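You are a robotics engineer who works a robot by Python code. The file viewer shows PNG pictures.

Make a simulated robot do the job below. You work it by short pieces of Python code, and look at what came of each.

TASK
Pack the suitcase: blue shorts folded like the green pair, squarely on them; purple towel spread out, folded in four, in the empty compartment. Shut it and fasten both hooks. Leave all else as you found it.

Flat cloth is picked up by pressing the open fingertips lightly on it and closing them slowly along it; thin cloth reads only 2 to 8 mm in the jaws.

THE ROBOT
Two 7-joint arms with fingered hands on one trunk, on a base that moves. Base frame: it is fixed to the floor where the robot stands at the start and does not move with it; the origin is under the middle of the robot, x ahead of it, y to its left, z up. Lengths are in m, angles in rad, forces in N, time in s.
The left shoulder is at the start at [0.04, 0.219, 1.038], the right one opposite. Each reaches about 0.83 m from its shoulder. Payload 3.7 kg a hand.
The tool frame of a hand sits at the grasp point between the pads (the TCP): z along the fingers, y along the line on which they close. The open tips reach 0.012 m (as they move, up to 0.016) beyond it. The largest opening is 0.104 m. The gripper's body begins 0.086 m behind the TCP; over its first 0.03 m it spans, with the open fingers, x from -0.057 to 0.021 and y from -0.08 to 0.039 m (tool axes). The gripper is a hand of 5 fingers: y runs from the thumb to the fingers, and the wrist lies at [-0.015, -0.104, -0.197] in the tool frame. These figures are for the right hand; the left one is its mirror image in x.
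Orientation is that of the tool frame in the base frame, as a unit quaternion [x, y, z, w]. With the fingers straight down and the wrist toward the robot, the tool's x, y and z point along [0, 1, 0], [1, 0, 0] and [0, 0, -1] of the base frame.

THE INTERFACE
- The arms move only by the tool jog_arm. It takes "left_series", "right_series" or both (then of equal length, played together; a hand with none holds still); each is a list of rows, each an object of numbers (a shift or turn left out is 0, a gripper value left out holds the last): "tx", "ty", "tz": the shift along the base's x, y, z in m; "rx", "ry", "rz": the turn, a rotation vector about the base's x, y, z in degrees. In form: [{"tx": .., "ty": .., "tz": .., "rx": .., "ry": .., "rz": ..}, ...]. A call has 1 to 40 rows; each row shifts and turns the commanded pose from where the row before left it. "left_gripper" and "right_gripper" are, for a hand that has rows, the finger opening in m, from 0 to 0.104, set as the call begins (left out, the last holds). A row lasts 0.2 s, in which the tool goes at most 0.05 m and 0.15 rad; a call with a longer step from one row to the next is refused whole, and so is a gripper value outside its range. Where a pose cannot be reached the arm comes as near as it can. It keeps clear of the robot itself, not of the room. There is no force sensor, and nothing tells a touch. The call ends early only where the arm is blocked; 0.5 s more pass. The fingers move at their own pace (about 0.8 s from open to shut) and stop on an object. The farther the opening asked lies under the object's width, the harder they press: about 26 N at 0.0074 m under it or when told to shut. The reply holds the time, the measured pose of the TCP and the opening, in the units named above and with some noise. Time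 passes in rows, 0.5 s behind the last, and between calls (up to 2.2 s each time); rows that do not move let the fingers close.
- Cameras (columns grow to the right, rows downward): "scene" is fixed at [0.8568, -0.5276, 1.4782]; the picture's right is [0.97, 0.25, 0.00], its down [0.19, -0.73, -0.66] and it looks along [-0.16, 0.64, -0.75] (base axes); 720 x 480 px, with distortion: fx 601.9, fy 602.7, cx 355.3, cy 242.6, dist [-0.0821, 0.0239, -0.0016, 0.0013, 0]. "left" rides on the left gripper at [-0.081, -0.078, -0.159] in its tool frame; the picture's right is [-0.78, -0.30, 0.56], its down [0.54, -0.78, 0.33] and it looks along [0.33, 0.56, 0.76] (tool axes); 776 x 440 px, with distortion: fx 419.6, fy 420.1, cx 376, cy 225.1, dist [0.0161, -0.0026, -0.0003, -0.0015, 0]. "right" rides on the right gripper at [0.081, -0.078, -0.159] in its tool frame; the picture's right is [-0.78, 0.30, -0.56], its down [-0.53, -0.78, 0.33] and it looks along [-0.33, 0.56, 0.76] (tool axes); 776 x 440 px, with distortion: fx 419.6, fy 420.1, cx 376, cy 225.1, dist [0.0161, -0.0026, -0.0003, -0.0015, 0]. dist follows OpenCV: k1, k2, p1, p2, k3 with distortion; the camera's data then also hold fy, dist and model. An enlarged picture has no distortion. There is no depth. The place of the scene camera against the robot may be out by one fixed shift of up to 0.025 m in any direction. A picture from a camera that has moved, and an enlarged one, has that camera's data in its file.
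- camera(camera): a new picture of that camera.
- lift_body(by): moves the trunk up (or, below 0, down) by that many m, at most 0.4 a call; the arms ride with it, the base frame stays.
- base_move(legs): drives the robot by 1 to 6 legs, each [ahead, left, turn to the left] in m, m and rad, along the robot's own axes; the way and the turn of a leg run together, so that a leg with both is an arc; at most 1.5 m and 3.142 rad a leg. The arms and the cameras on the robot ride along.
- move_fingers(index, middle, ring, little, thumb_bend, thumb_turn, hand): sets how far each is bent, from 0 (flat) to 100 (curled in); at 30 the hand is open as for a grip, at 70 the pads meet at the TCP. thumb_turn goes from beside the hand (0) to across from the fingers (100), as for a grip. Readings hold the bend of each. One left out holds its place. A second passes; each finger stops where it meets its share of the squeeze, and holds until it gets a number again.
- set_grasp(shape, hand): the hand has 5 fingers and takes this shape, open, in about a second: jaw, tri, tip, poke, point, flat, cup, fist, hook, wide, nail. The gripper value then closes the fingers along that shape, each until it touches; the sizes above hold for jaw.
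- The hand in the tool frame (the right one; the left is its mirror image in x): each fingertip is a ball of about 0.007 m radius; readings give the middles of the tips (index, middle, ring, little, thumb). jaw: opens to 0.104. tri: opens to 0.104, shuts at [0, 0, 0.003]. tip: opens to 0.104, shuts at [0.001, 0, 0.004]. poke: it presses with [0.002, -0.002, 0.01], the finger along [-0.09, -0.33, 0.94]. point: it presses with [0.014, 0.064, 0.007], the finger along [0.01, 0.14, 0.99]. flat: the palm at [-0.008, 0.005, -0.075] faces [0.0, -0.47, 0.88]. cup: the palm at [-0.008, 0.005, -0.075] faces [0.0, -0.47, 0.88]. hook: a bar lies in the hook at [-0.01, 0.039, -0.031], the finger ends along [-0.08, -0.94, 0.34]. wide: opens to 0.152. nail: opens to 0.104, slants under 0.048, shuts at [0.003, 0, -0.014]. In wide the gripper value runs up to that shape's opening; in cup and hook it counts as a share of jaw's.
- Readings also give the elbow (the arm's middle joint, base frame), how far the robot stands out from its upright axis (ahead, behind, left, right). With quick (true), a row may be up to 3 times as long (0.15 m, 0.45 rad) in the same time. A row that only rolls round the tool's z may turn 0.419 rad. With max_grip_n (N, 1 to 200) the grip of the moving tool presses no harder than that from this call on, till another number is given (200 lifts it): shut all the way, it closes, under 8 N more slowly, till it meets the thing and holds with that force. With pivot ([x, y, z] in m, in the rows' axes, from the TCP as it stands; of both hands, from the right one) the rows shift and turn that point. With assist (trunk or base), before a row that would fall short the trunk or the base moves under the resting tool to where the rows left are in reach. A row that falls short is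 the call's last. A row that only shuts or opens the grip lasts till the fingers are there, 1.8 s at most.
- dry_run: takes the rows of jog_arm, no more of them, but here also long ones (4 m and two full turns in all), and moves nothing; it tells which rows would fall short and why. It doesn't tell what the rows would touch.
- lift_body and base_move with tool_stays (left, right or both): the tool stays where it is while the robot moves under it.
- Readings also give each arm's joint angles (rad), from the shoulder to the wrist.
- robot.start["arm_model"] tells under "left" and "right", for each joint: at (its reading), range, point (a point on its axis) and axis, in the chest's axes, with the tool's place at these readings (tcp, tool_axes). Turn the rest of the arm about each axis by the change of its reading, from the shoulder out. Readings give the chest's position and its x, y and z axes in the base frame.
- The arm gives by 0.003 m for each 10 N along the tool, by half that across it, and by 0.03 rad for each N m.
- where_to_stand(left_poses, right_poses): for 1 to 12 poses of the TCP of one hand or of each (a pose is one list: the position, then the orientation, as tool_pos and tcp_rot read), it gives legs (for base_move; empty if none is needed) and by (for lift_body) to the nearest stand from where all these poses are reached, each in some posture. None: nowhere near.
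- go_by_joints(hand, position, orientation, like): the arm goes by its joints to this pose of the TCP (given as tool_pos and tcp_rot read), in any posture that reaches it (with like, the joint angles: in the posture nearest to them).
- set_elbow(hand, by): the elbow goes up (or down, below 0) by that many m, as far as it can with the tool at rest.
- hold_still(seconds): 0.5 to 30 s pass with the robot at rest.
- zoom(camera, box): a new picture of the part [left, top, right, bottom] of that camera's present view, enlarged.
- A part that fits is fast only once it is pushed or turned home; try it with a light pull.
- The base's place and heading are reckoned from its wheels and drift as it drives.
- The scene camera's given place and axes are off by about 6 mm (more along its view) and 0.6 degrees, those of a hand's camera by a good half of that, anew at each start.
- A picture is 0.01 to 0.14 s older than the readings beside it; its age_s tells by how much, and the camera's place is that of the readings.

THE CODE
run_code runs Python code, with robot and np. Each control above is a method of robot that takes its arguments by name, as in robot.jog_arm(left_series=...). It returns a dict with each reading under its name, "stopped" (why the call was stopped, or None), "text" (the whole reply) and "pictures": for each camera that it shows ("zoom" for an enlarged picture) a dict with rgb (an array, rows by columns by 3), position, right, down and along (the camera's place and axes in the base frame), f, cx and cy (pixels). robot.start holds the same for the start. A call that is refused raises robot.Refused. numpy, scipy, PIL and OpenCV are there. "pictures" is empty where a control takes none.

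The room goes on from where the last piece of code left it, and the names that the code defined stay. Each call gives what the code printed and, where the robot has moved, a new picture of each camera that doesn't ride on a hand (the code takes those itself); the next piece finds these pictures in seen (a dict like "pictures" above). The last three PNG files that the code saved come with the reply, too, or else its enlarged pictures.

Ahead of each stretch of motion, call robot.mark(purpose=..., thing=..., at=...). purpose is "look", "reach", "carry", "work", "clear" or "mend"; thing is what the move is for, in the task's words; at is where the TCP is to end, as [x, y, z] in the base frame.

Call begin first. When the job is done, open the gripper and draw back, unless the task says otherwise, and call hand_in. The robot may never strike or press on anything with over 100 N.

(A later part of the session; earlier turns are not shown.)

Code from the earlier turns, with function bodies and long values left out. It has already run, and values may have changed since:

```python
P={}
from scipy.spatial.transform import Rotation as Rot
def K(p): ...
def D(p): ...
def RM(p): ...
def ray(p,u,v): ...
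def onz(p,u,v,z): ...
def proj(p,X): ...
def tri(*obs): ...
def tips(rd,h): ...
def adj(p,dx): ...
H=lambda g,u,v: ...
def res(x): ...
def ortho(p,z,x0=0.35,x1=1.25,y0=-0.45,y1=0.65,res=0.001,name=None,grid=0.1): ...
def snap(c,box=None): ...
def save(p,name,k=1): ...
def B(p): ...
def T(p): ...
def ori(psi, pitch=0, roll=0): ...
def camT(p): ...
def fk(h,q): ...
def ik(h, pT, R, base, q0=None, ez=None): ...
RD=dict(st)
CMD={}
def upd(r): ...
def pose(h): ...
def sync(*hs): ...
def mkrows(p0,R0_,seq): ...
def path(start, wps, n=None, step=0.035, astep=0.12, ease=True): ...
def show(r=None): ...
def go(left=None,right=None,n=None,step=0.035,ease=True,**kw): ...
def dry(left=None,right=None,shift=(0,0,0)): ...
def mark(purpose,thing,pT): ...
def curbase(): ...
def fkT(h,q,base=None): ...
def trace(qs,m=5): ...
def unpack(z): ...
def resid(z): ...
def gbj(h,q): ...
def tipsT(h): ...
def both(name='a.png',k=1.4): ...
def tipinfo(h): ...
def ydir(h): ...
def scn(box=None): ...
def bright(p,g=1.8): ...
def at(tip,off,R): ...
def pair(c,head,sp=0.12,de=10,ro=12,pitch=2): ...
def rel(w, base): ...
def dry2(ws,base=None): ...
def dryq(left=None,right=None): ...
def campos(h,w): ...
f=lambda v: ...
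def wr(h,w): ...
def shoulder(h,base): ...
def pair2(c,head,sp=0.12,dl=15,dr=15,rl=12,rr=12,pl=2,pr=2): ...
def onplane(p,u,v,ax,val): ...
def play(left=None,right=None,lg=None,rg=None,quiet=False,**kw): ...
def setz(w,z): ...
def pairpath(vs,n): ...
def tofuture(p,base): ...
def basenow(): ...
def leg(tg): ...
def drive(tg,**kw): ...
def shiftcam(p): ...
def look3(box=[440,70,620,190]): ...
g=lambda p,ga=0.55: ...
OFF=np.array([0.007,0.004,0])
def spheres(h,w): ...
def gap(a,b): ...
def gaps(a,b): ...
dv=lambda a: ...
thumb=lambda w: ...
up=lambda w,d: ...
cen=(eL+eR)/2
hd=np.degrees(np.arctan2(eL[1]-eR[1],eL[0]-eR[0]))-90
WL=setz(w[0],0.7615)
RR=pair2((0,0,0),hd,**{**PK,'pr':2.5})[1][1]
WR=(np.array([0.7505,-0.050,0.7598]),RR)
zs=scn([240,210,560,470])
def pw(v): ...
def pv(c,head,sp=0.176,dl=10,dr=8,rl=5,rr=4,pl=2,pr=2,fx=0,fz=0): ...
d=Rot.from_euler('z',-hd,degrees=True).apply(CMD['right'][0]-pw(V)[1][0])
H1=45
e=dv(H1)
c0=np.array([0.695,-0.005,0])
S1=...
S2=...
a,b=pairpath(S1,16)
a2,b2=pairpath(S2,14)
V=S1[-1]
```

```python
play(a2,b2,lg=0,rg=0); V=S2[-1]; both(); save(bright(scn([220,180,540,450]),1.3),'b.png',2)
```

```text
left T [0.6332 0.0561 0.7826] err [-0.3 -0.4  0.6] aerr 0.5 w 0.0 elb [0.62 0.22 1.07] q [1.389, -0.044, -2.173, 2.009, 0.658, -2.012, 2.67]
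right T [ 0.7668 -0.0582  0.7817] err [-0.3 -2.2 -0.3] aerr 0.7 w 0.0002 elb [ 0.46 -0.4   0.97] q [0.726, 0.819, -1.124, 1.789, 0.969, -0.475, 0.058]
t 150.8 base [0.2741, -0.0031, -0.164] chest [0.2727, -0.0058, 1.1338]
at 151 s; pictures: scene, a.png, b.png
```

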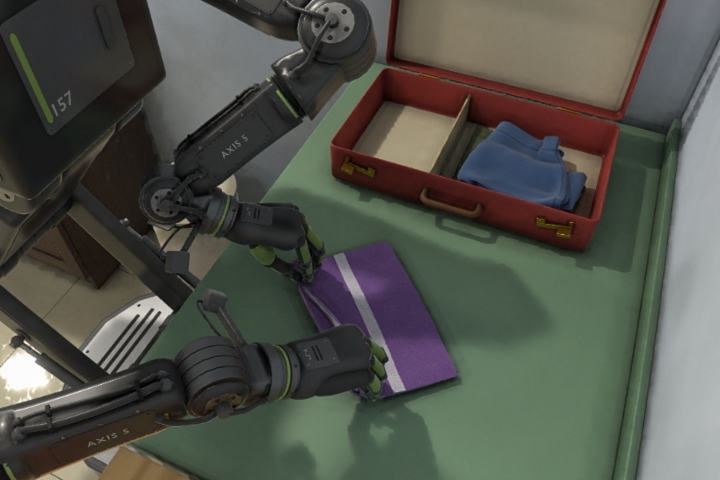

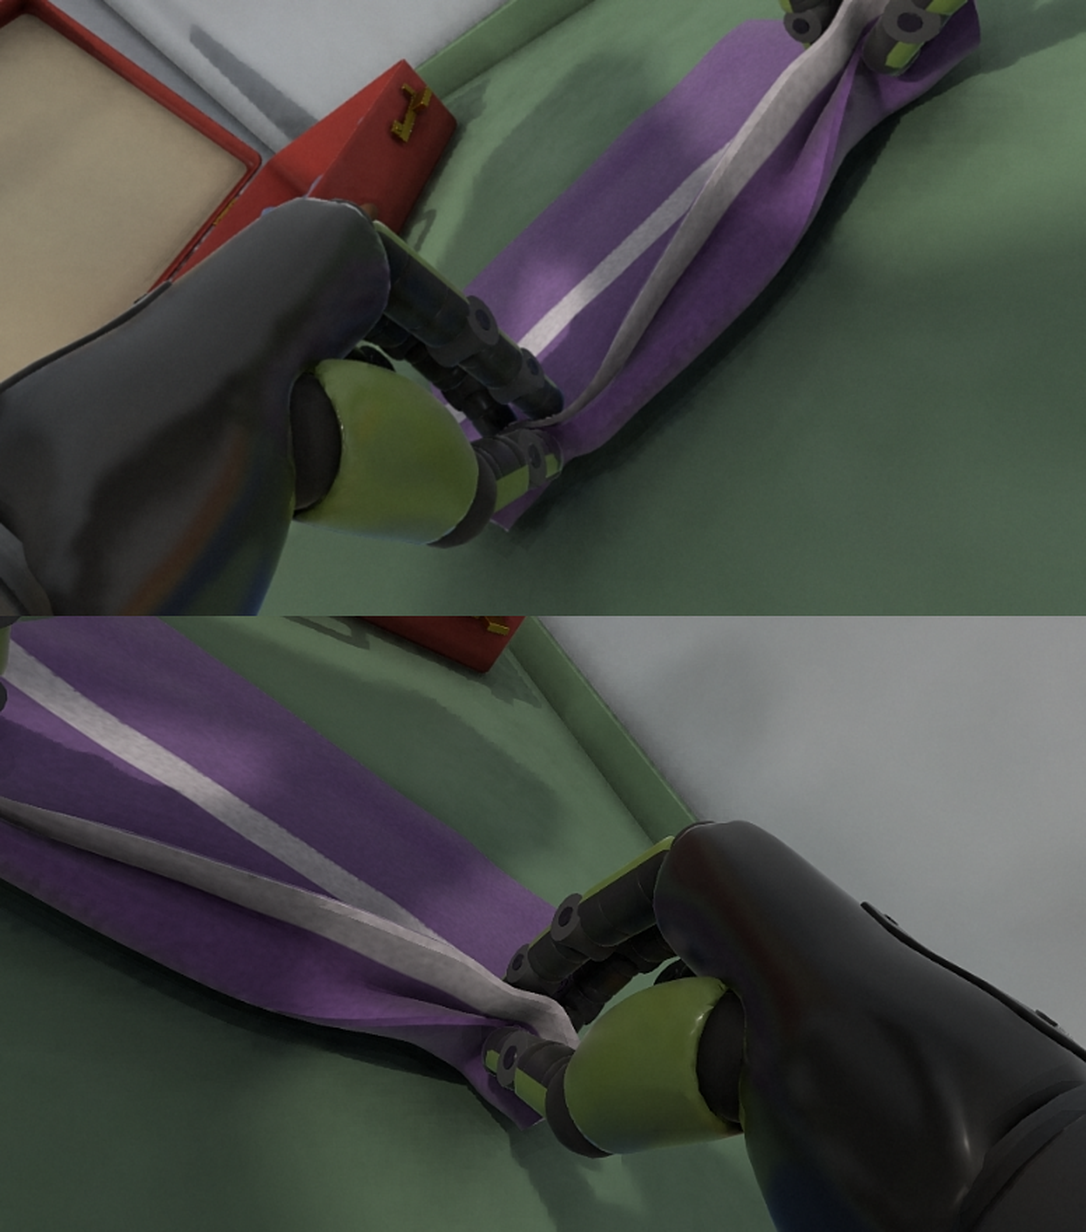

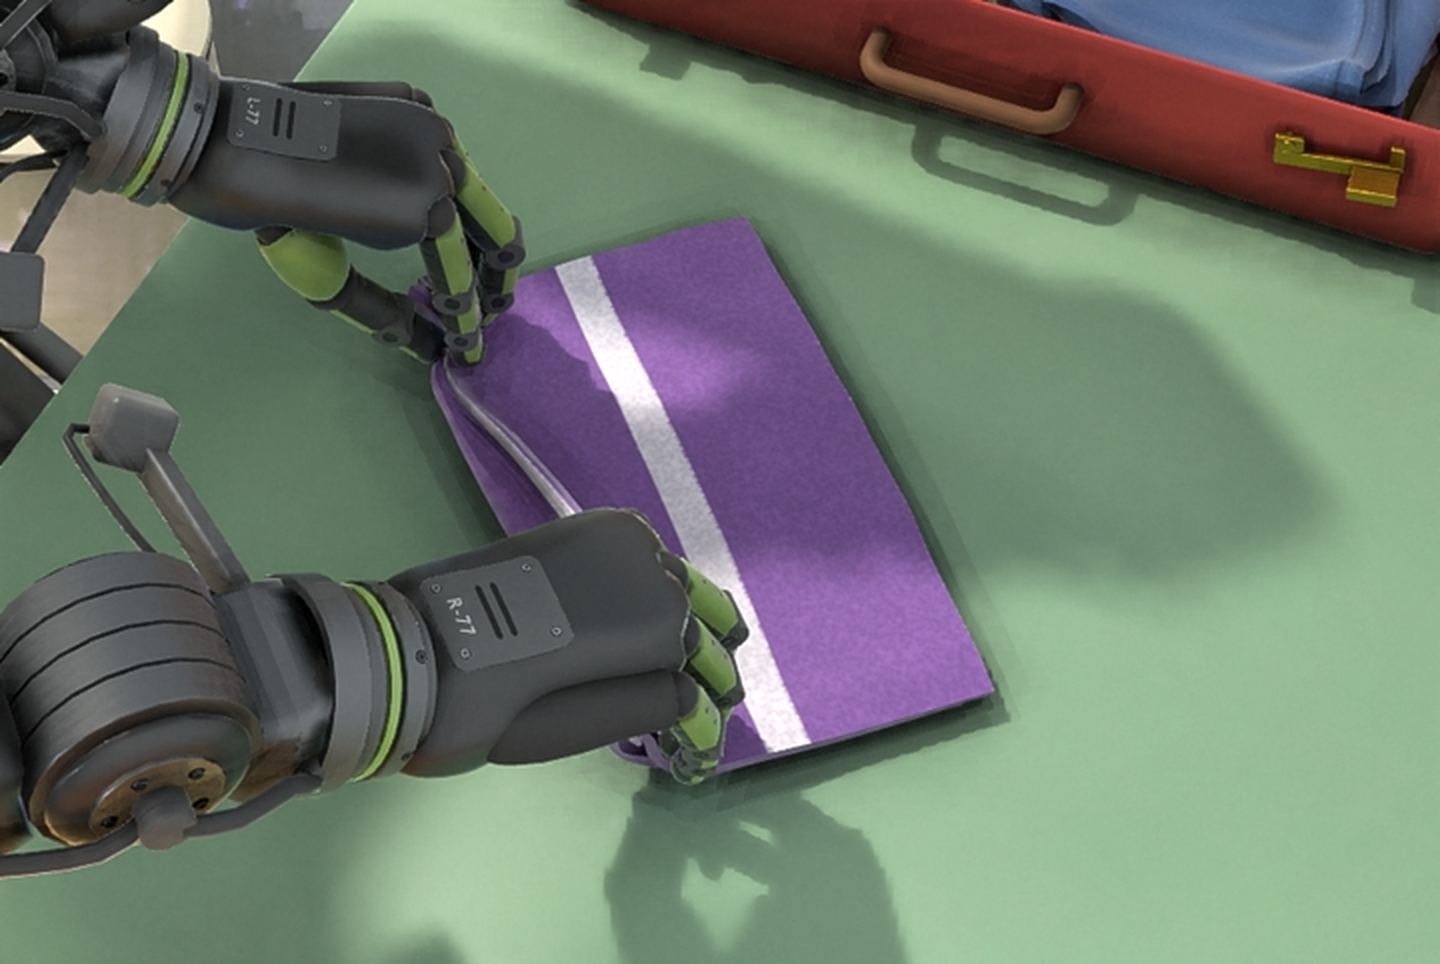

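```python
import inspect
look3([330,200,600,400])
P['s']=scn(); save(bright(P['s'],1.3),'c.png',1.6)
for h in('left','right'): print(h,pose(h)[0].round(3)); print(tipsT(h).round(3))
```

```text
left [0.633 0.056 0.783]
[[0.643 0.053 0.78 ]
 [0.636 0.071 0.781]
 [0.622 0.081 0.781]
 [0.612 0.094 0.794]
 [0.625 0.054 0.777]]
right [ 0.767 -0.058  0.782]
[[ 0.769 -0.044  0.781]
 [ 0.781 -0.058  0.78 ]
 [ 0.787 -0.075  0.782]
 [ 0.797 -0.088  0.793]
 [ 0.761 -0.058  0.778]]
at 151 s; pictures: a.png, b.png, c.png
```

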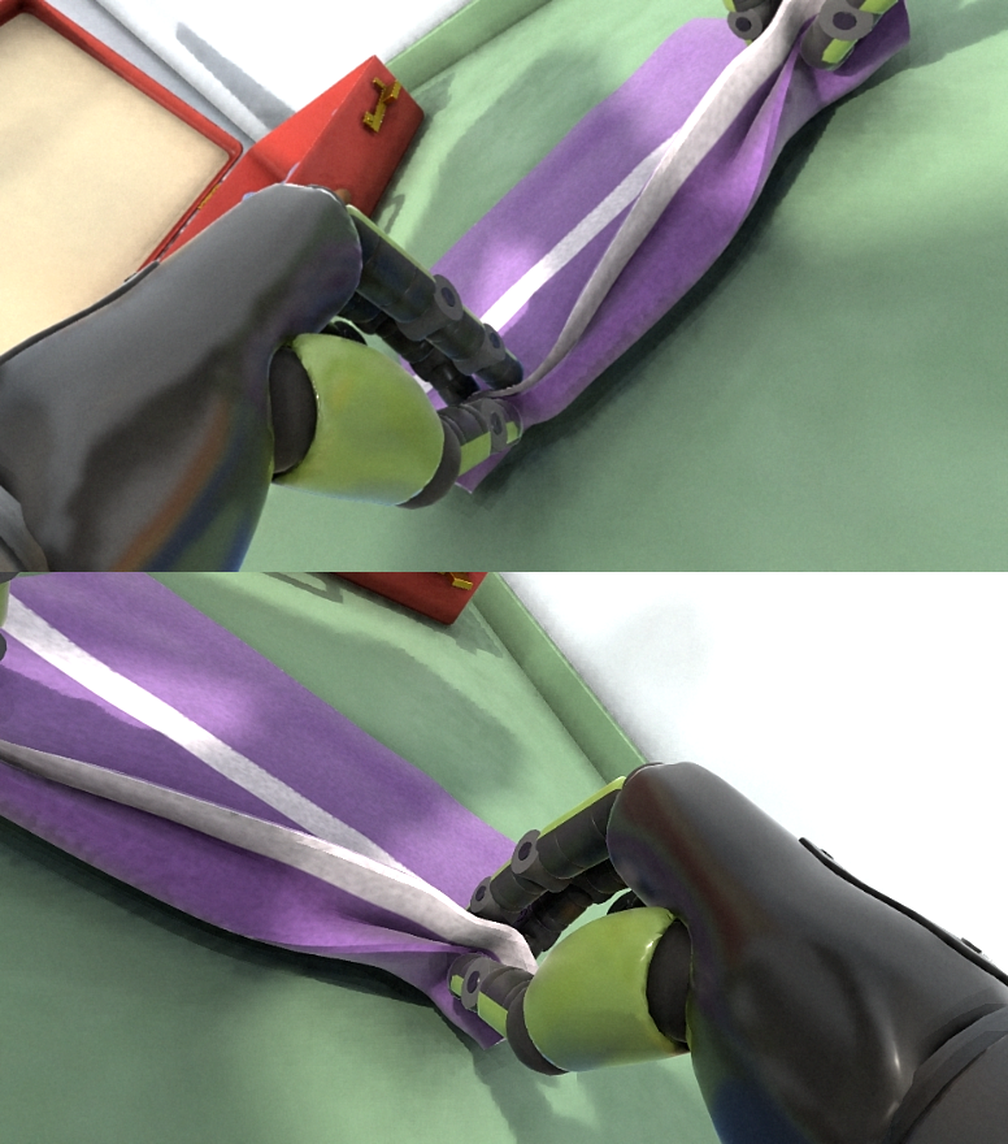

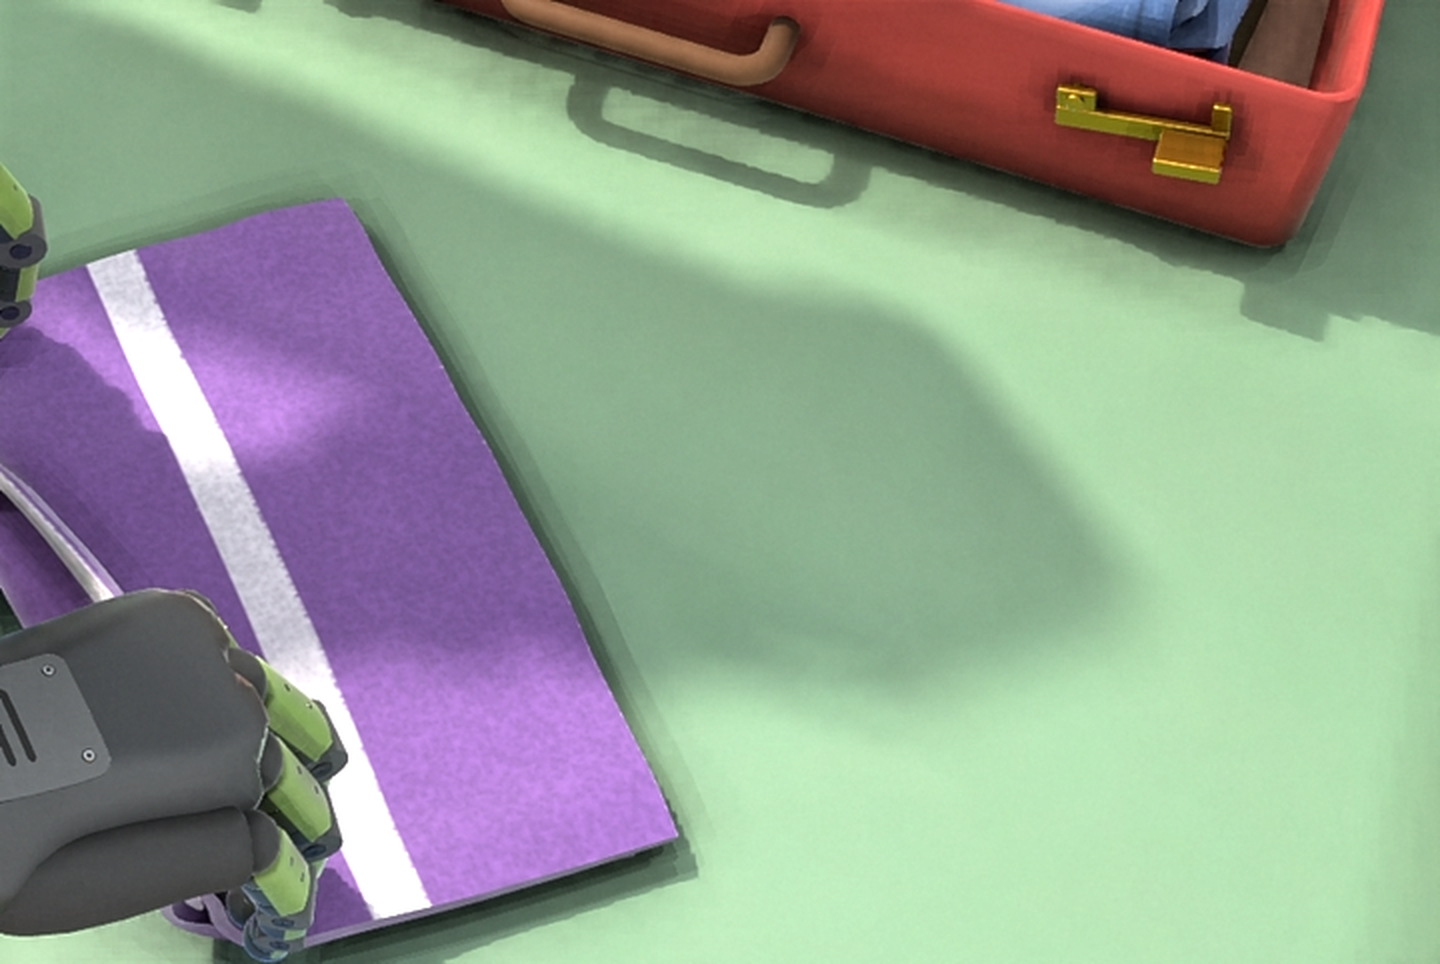

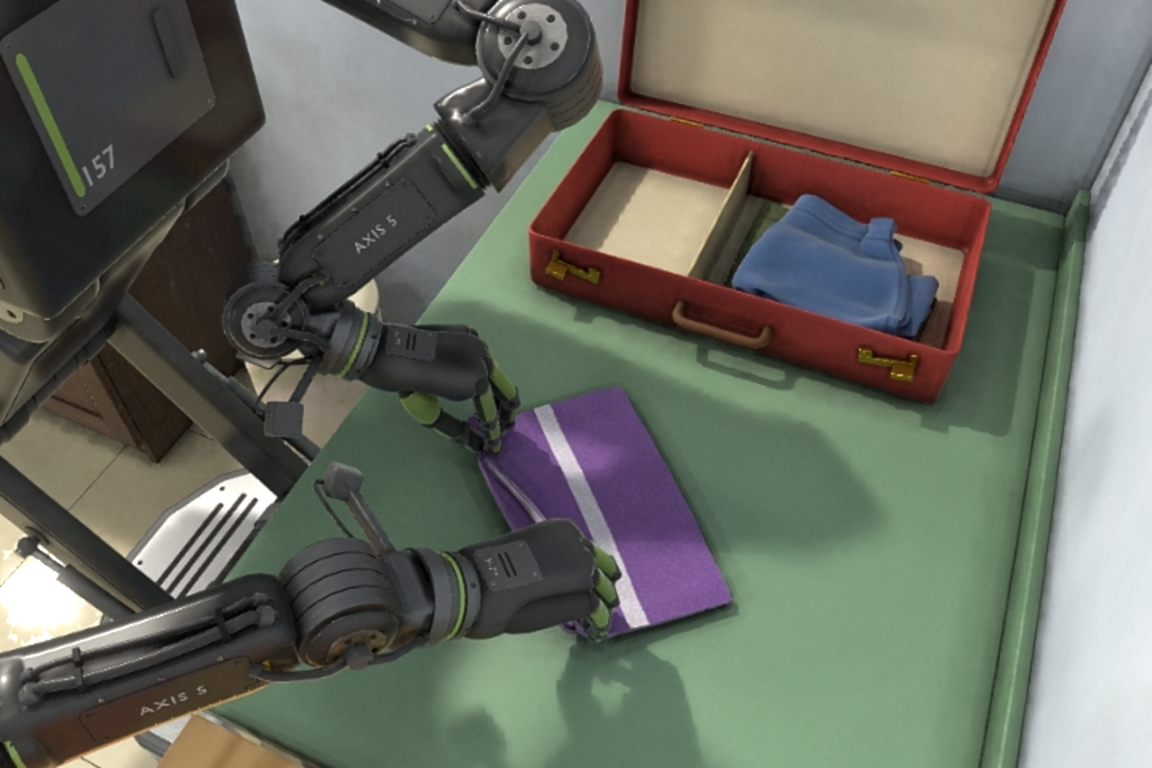

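```python
V0=pv((0.695,-0.005,0.782),45,0.174,18,2,8,2,20,20,0.015,0)
d=dv(45)
c=np.array([0.695,-0.005,0.782])
V1=pv(c-0.022*d+[0,0,0.000],45,0.174,18,2,8,2,13,15,0.015,0)
V2=pv(c-0.040*d+[0,0,0.004],45,0.174,18,2,8,2,8,10,0.015,0)
V3=pv(c-0.050*d+[0,0,0.03],42,0.18,18,2,8,2,3,6,0.015,0)
V4=pv(c-0.04*d+[0,0,0.11],25,0.20,12,4,8,2,0,2,0.01,0)
Ls,Rs=pairpath([V0,V1,V2,V3,V4],10)
print(gaps(Ls,Rs)); dryq(Ls,Rs)
print(RD['left_joints'] if 'left_joints' in RD else list(RD))
```

```text
[0.024, 0.024, 0.024, 0.024, 0.029, 0.032, 0.035, 0.037, 0.039, 0.04]
['every row is in reach']
['stopped', 'text', 'time', 'left_tool_pos', 'left_tcp_rot', 'left_grip_width', 'left_shape', 'left_bend', 'left_fingertips', 'left_joint angles', 'left_elbow', 'right_tool_pos', 'right_tcp_rot', 'right_grip_width', 'right_shape', 'right_bend', 'right_fingertips', 'right_joint angles', 'right_elbow', 'trunk travel left (down, up)', 'robot x, y, heading', 'stands out', 'chest position', 'chest axes', 'pictures', 'arm_model', "left joints allow a turn about the tool's z of", "right joints allow a turn about the tool's z of"]
at 151 s; pictures: scene
```

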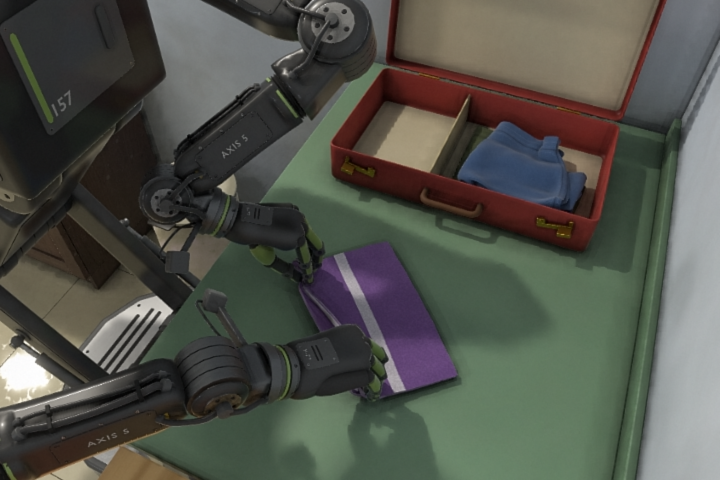

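```python
mark('clear','purple towel',pw(V4)[0][0])
Ls,Rs=pairpath([V0,V1,V2,V3,V4],11)
play(Ls,Rs,lg=0.05,rg=0.05)
look3([260,220,500,420])
p=scn([260,220,500,420]); save(ortho(p,0.755,0.55,0.95,-0.2,0.25,0.0005,grid=0.05),'c.png',1)
```

```text
left T [0.6241 0.057  0.8923] err [-0.4 -0.3  0.3] aerr 0.5 w 0.0505 elb [0.62 0.34 1.14] q [1.613, 0.344, -1.81, 2.347, 0.855, -1.71, 2.302]
right T [ 0.7174 -0.119   0.8921] err [-0.7  0.6  0.1] aerr 0.5 w 0.05 elb [ 0.47 -0.43  1.03] q [0.956, 0.963, -1.014, 2.15, 0.967, -1.173, 0.592]
t 154.1 base [0.2741, -0.003, -0.164] chest [0.2727, -0.0054, 1.1341]
at 154 s; pictures: scene, a.png, b.png, c.png
```

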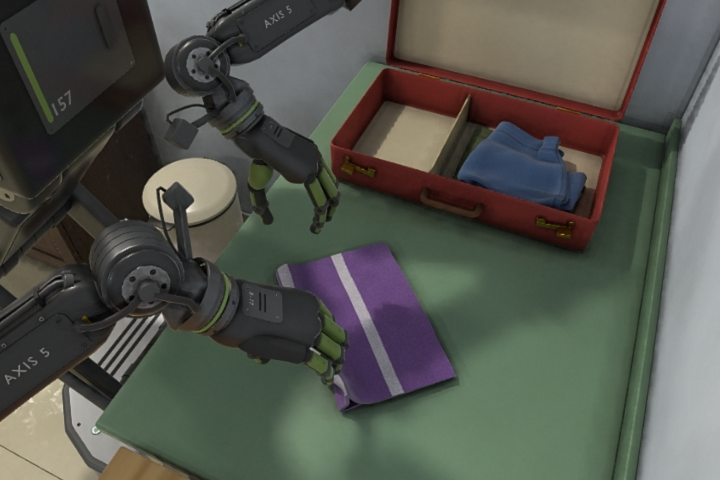

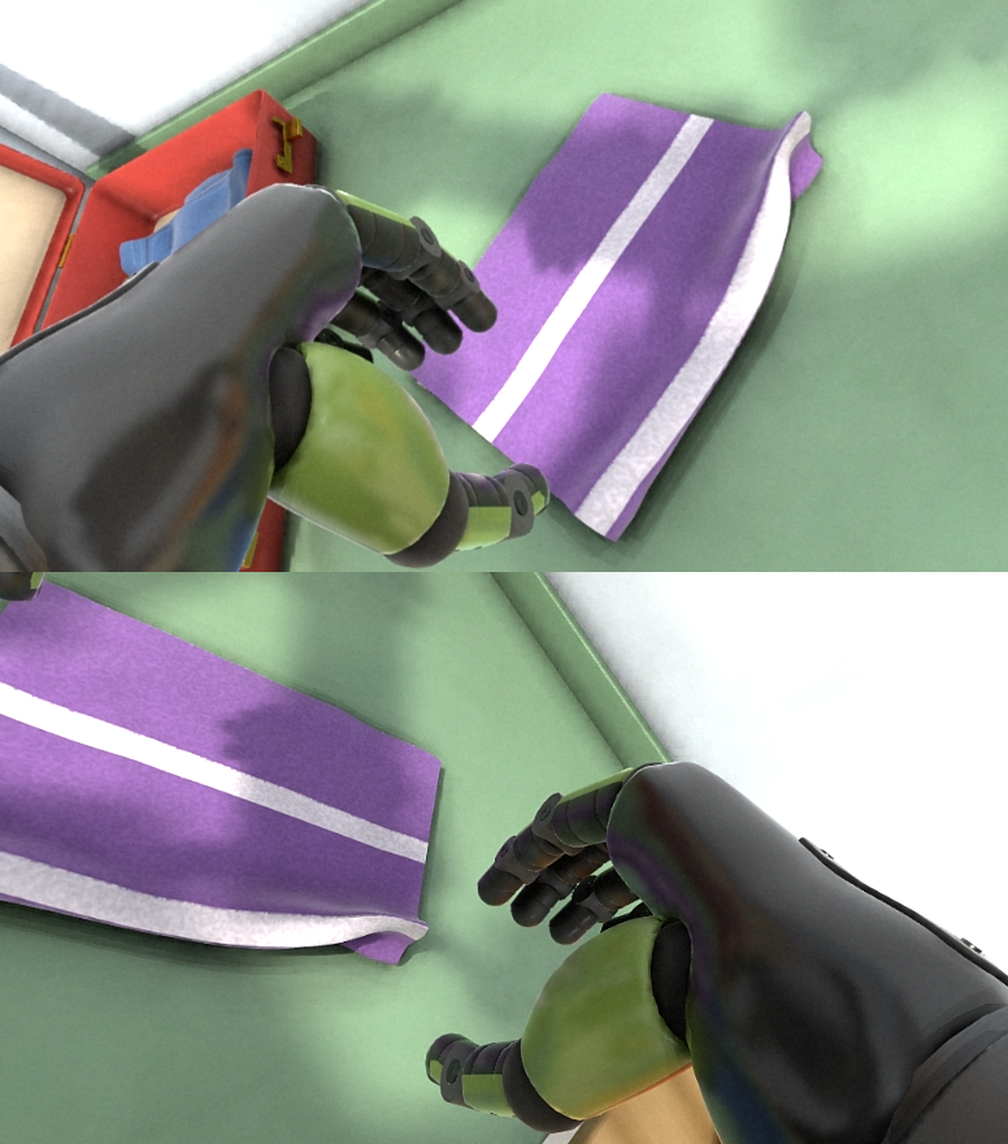

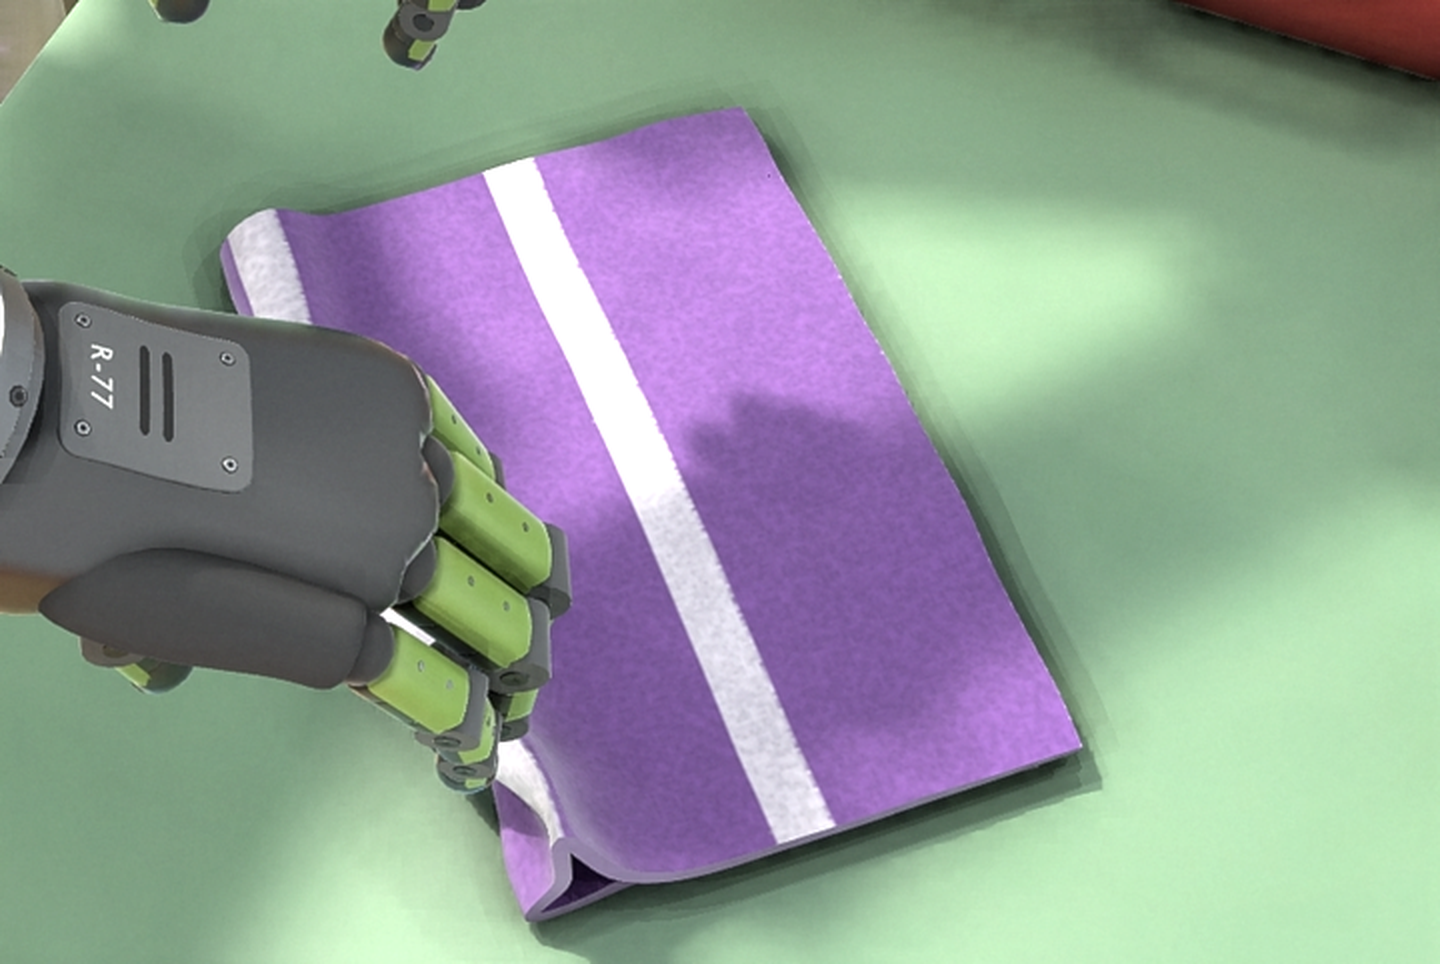

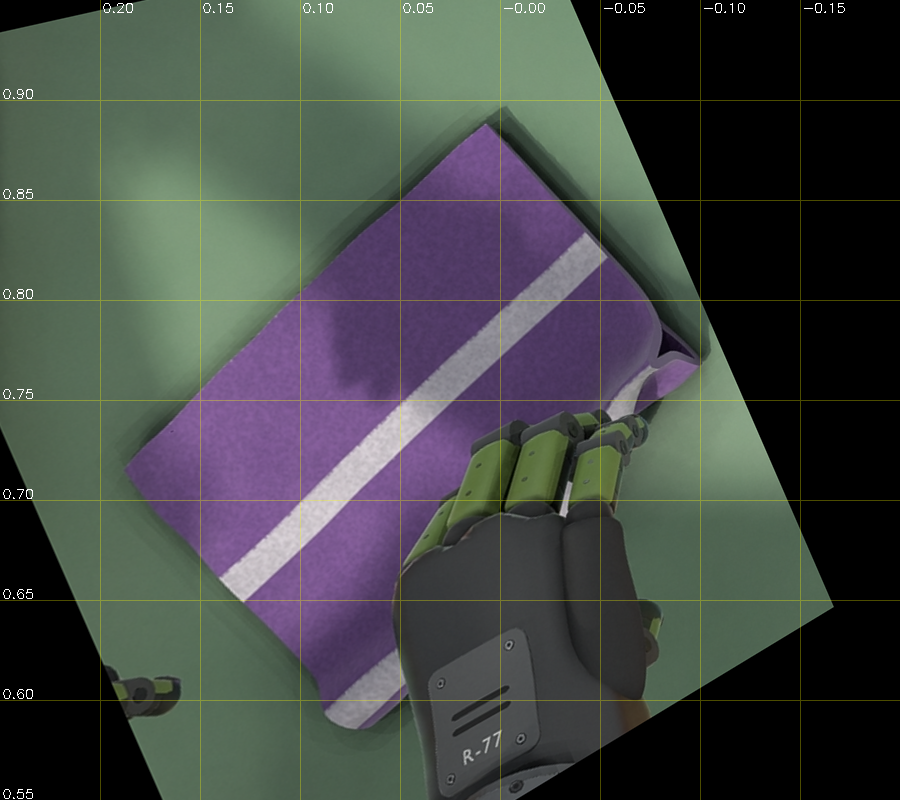

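```python
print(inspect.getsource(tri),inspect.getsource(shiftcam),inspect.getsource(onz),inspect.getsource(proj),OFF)
P['s']=scn([320,360,400,420]); P['l']=camT(snap('left',[520,40,700,180])); P['r']=camT(snap('right',[200,200,380,330]))
for k in 'slr': print(P[k]['rgb'].shape)
save(bright(P['s'],1.5),'a.png',1.3); save(bright(P['l'],1.5),'b.png',1.3); save(bright(P['r'],1.5),'c.png',1.3)
```

```text
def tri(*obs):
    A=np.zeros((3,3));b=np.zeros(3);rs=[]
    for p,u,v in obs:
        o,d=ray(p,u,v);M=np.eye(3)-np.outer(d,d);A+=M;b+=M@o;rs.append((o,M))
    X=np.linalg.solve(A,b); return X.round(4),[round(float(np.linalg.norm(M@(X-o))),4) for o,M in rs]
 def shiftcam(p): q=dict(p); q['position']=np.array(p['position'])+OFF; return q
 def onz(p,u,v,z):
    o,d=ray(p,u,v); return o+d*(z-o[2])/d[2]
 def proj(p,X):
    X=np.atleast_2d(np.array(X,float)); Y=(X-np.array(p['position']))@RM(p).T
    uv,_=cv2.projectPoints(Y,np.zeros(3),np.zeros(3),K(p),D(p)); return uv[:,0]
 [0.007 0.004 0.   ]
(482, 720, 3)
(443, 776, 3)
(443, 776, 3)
at 154 s; pictures: a.png, b.png, c.png
```

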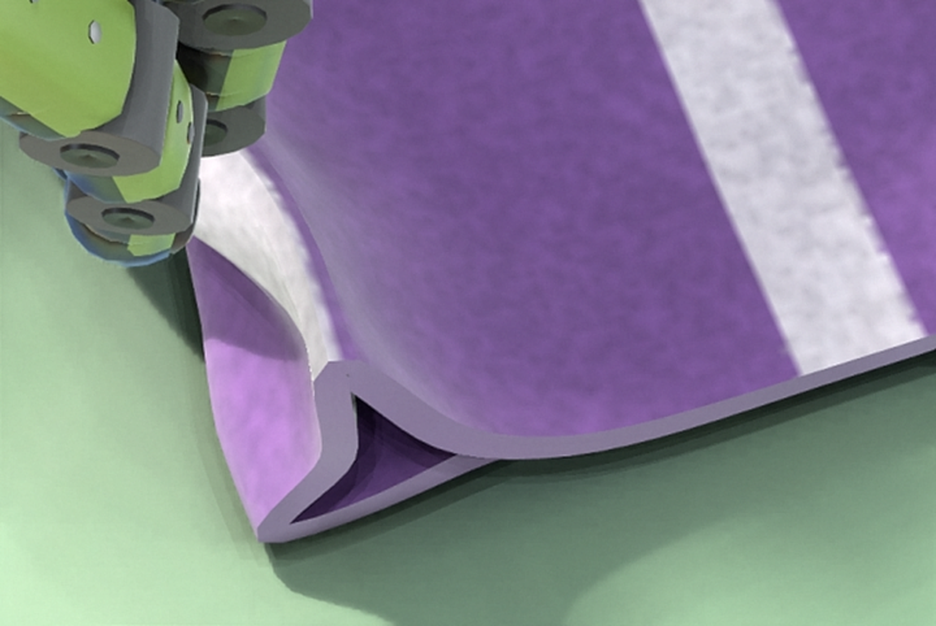

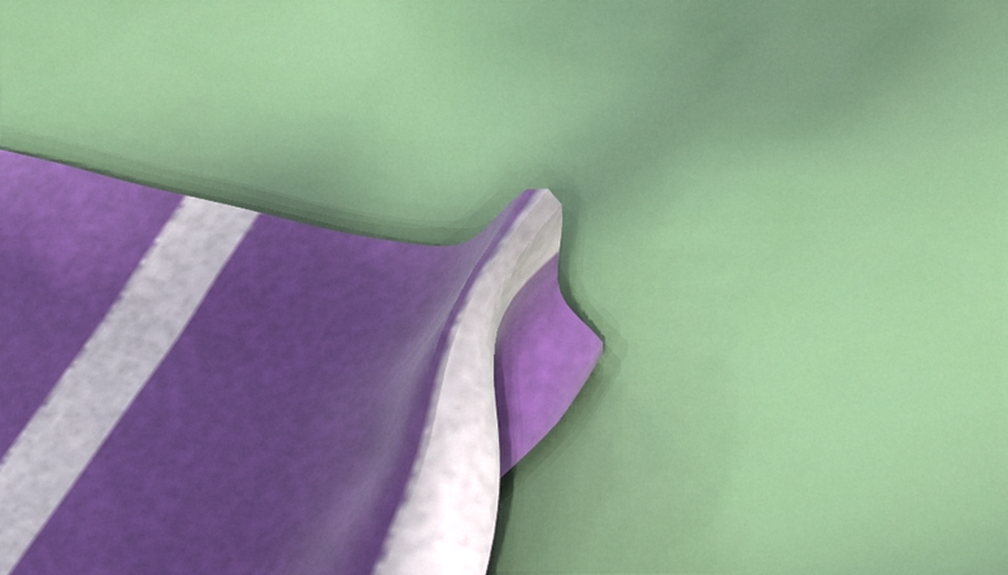

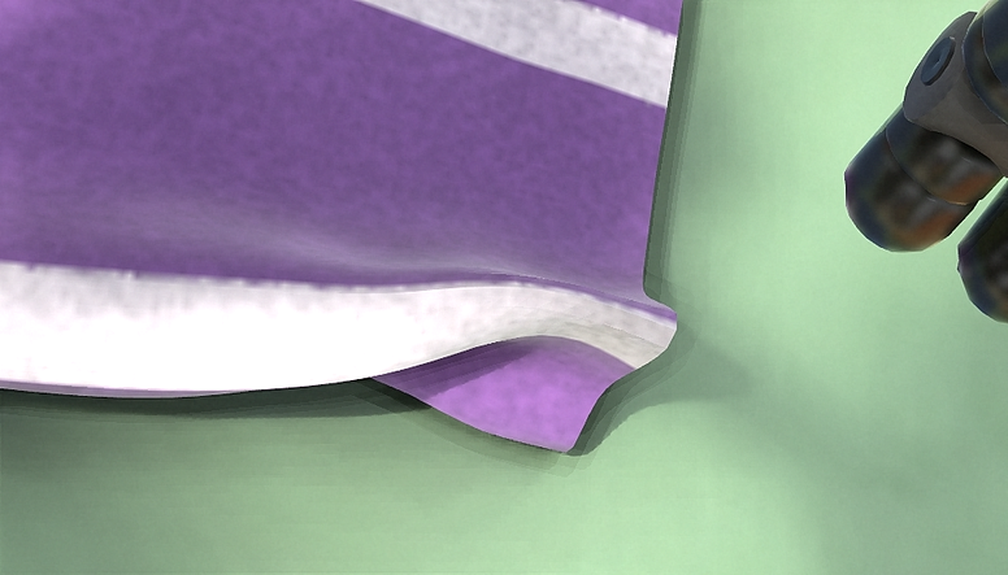

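```python
k=1.3
print('crest hand cams',tri((P['l'],540/k,190/k),(P['r'],677/k,318/k)))
print('K hand cams',tri((P['l'],603/k,345/k),(P['r'],572/k,452/k)))
print('crest all',tri((shiftcam(P['l']),540/k,190/k),(shiftcam(P['r']),677/k,318/k),(P['s'],345/k,362/k)))
print('K all',tri((shiftcam(P['l']),603/k,345/k),(shiftcam(P['r']),572/k,452/k),(P['s'],260/k,538/k)))
print('crest s+r',tri((shiftcam(P['r']),677/k,318/k),(P['s'],345/k,362/k)))
pl=camT(snap('left')); pr=camT(snap('right')); ps=scn([260,220,500,420])
a=ortho(pl,0.755,0.55,0.95,-0.2,0.25,0.0007,grid=0.05); b=ortho(pr,0.755,0.55,0.95,-0.2,0.25,0.0007,grid=0.05)
save(np.hstack([a,b]),'a.png',1)
print(curbase())
```

```text
crest hand cams (array([ 0.7771, -0.0971,  0.7827]), [0.0004, 0.0004])
K hand cams (array([ 0.7702, -0.1065,  0.7397]), [0.0009, 0.0009])
crest all (array([ 0.777 , -0.0919,  0.7923]), [0.0016, 0.0014, 0.0006])
K all (array([ 0.7688, -0.1003,  0.7537]), [0.002, 0.0021, 0.0005])
crest s+r (array([ 0.7767, -0.093 ,  0.7939]), [0.0002, 0.0002])
(np.float64(0.27018735659151133), np.float64(0.03732616157725721), np.float64(-0.3965078401455014), np.float64(1.1341))
at 154 s; pictures: a.png
```

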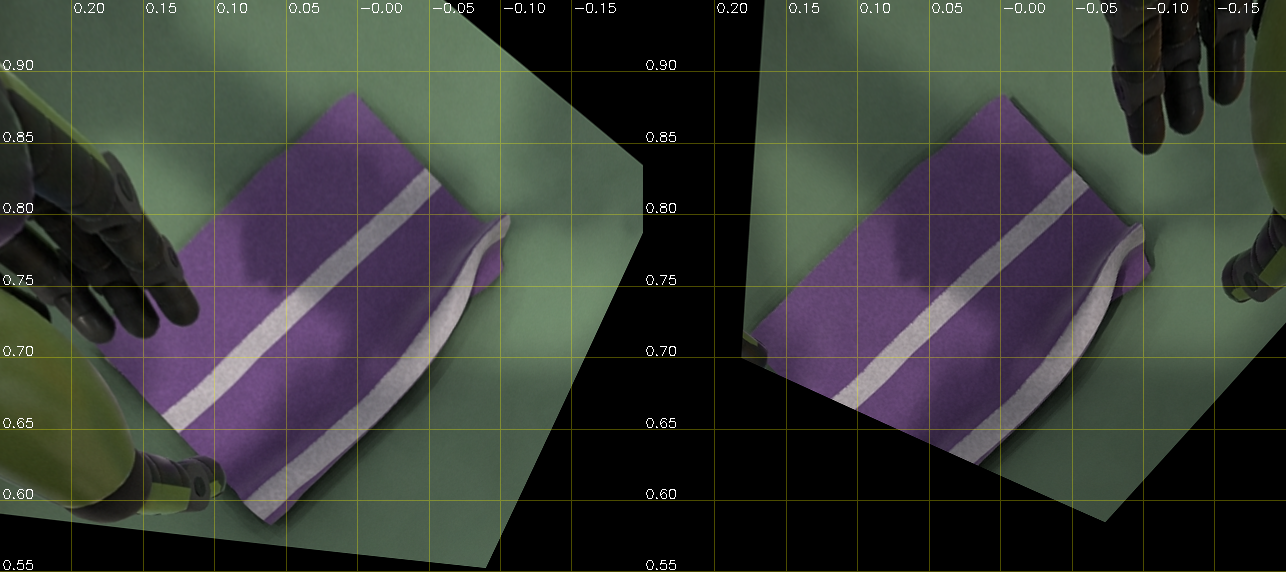

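```python
OFF=np.array([0.004,0.004,0])
C2=np.array([0.733,0.0325,0.767]); H2=-46.5
def pz(c,head,p=3.5,dl=13,dr=13,rl=11.5,rr=11.5,sp=0.12,fz=-0.003): return pv(c,head,sp,dl,dr,rl,rr,p,p,0,fz)
G=pw(pz(C2,H2)); print(G[0][0],G[1][0],gap(*G))
# stroke by right fingers
Rw=ori(35,-4,4)
fing=[-0.011,0.0385,0.006]
s0=np.array([0.777-0.004,-0.093-0.004,0])+0.028*dv(135)+0.04*dv(45); s0[2]=0.764
s1=s0+0.085*dv(232)
W0=at(s0,fing,Rw); W1=at(s1,fing,Rw); print(W0[0],W1[0])
Lp=path(CMD['left'],[up(G[0],0.05),up(G[0],0.004)],14); Rp=path(CMD['right'],[up(W0,0.07),W0],14)
print(gaps(Lp,Rp),gap(G[0],W1))
Rq=path(W0,[W1,(W1[0]+[-0.01,0.01,0.04],ori(20,0,6)),up(G[1],0.05),G[1]],14)
print([round(gap(G[0],w),3) for w in Rq])
dryq(Lp+[G[0]]*14,Rp+Rq)
for hd in(-46.5,-20,0):
    c0=np.array([0.76,0.06,0]); 
    ws=[G,pw(pz(C2+[0,0,0.11],H2)),pw(pz(c0+[0,0,0.87],hd)),pw(pz(c0-0.06*dv(hd)+[0,0,0.82],hd,25)),pw(pz(c0-0.11*dv(hd)+[0,0,0.782],hd,45))]
    dry2([(up(G[0],0.05),up(G[1],0.05))]+ws)
```

```text
[0.77652246 0.07380127 0.767     ] [ 0.68947754 -0.00880127  0.764     ] 0.014898654733305563
[ 0.7443567  -0.06202958  0.77342188] [ 0.69202548 -0.1290105   0.77342188]
[0.038, 0.036, 0.036, 0.038, 0.043, 0.051, 0.063, 0.07, 0.07, 0.069, 0.068, 0.066, 0.065, 0.063] 0.14391080114136584
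[0.099, 0.13, 0.145, 0.149, 0.153, 0.147, 0.134, 0.115, 0.085, 0.06, 0.042, 0.031, 0.021, 0.015]
['every row is in reach']
['right hand would fall short: row 6 (row 6: joint 2, 6 at its end (1 is at the shoulder); short by 0.037 m and 0.209 rad; no clear posture reaches the last pose from here; it does with the base 0.071 m ahead and 0.071 to the left; it does with the tool turned by [0.227, 0.07, 0.122] rad about the base axes; with assist the robot looks for a place from which the rows are in reach)']
['every row is in reach']
['every row is in reach']
at 154 s; pictures: scene
```

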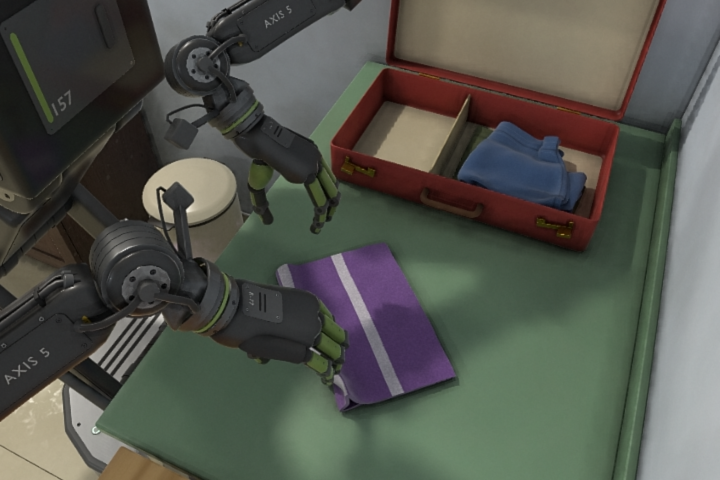

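```python
s0[2]=0.761; s1[2]=0.761
W0=at(s0,fing,Rw); W1=at(s1,fing,Rw)
G=pw(pz(C2,H2,sp=0.122))
mark('mend','purple towel',W0[0])
Lp=path(CMD['left'],[up(G[0],0.05),up(G[0],0.0)],14); Rp=path(CMD['right'],[up(W0,0.06),W0],14)
play(Lp,Rp,lg=0.055,rg=0.06)
for h in('left','right'): print(tipsT(h).round(3))
look3([260,220,500,420])
```

```text
left T [0.777  0.0748 0.7688] err [-0.3  0.3  1.8] aerr 0.5 w 0.0541 elb [0.59 0.4  1.08] q [1.381, 0.548, -1.881, 1.421, 1.95, -0.487, -0.408]
right T [ 0.7429 -0.0619  0.7703] err [-1.4  0.1 -0.1] aerr 0.4 w 0.059 elb [ 0.51 -0.37  0.98] q [0.873, 0.695, -1.18, 1.798, 0.871, -1.031, 0.445]
t 157.5 base [0.2741, -0.003, -0.164] chest [0.2729, -0.0047, 1.1347]
[[0.789 0.042 0.768]
 [0.804 0.05  0.767]
 [0.818 0.058 0.767]
 [0.834 0.066 0.775]
 [0.758 0.104 0.763]]
[[ 0.769 -0.036  0.764]
 [ 0.78  -0.05   0.764]
 [ 0.789 -0.064  0.766]
 [ 0.802 -0.075  0.777]
 [ 0.711 -0.084  0.771]]
at 157 s; pictures: scene, a.png, b.png
```

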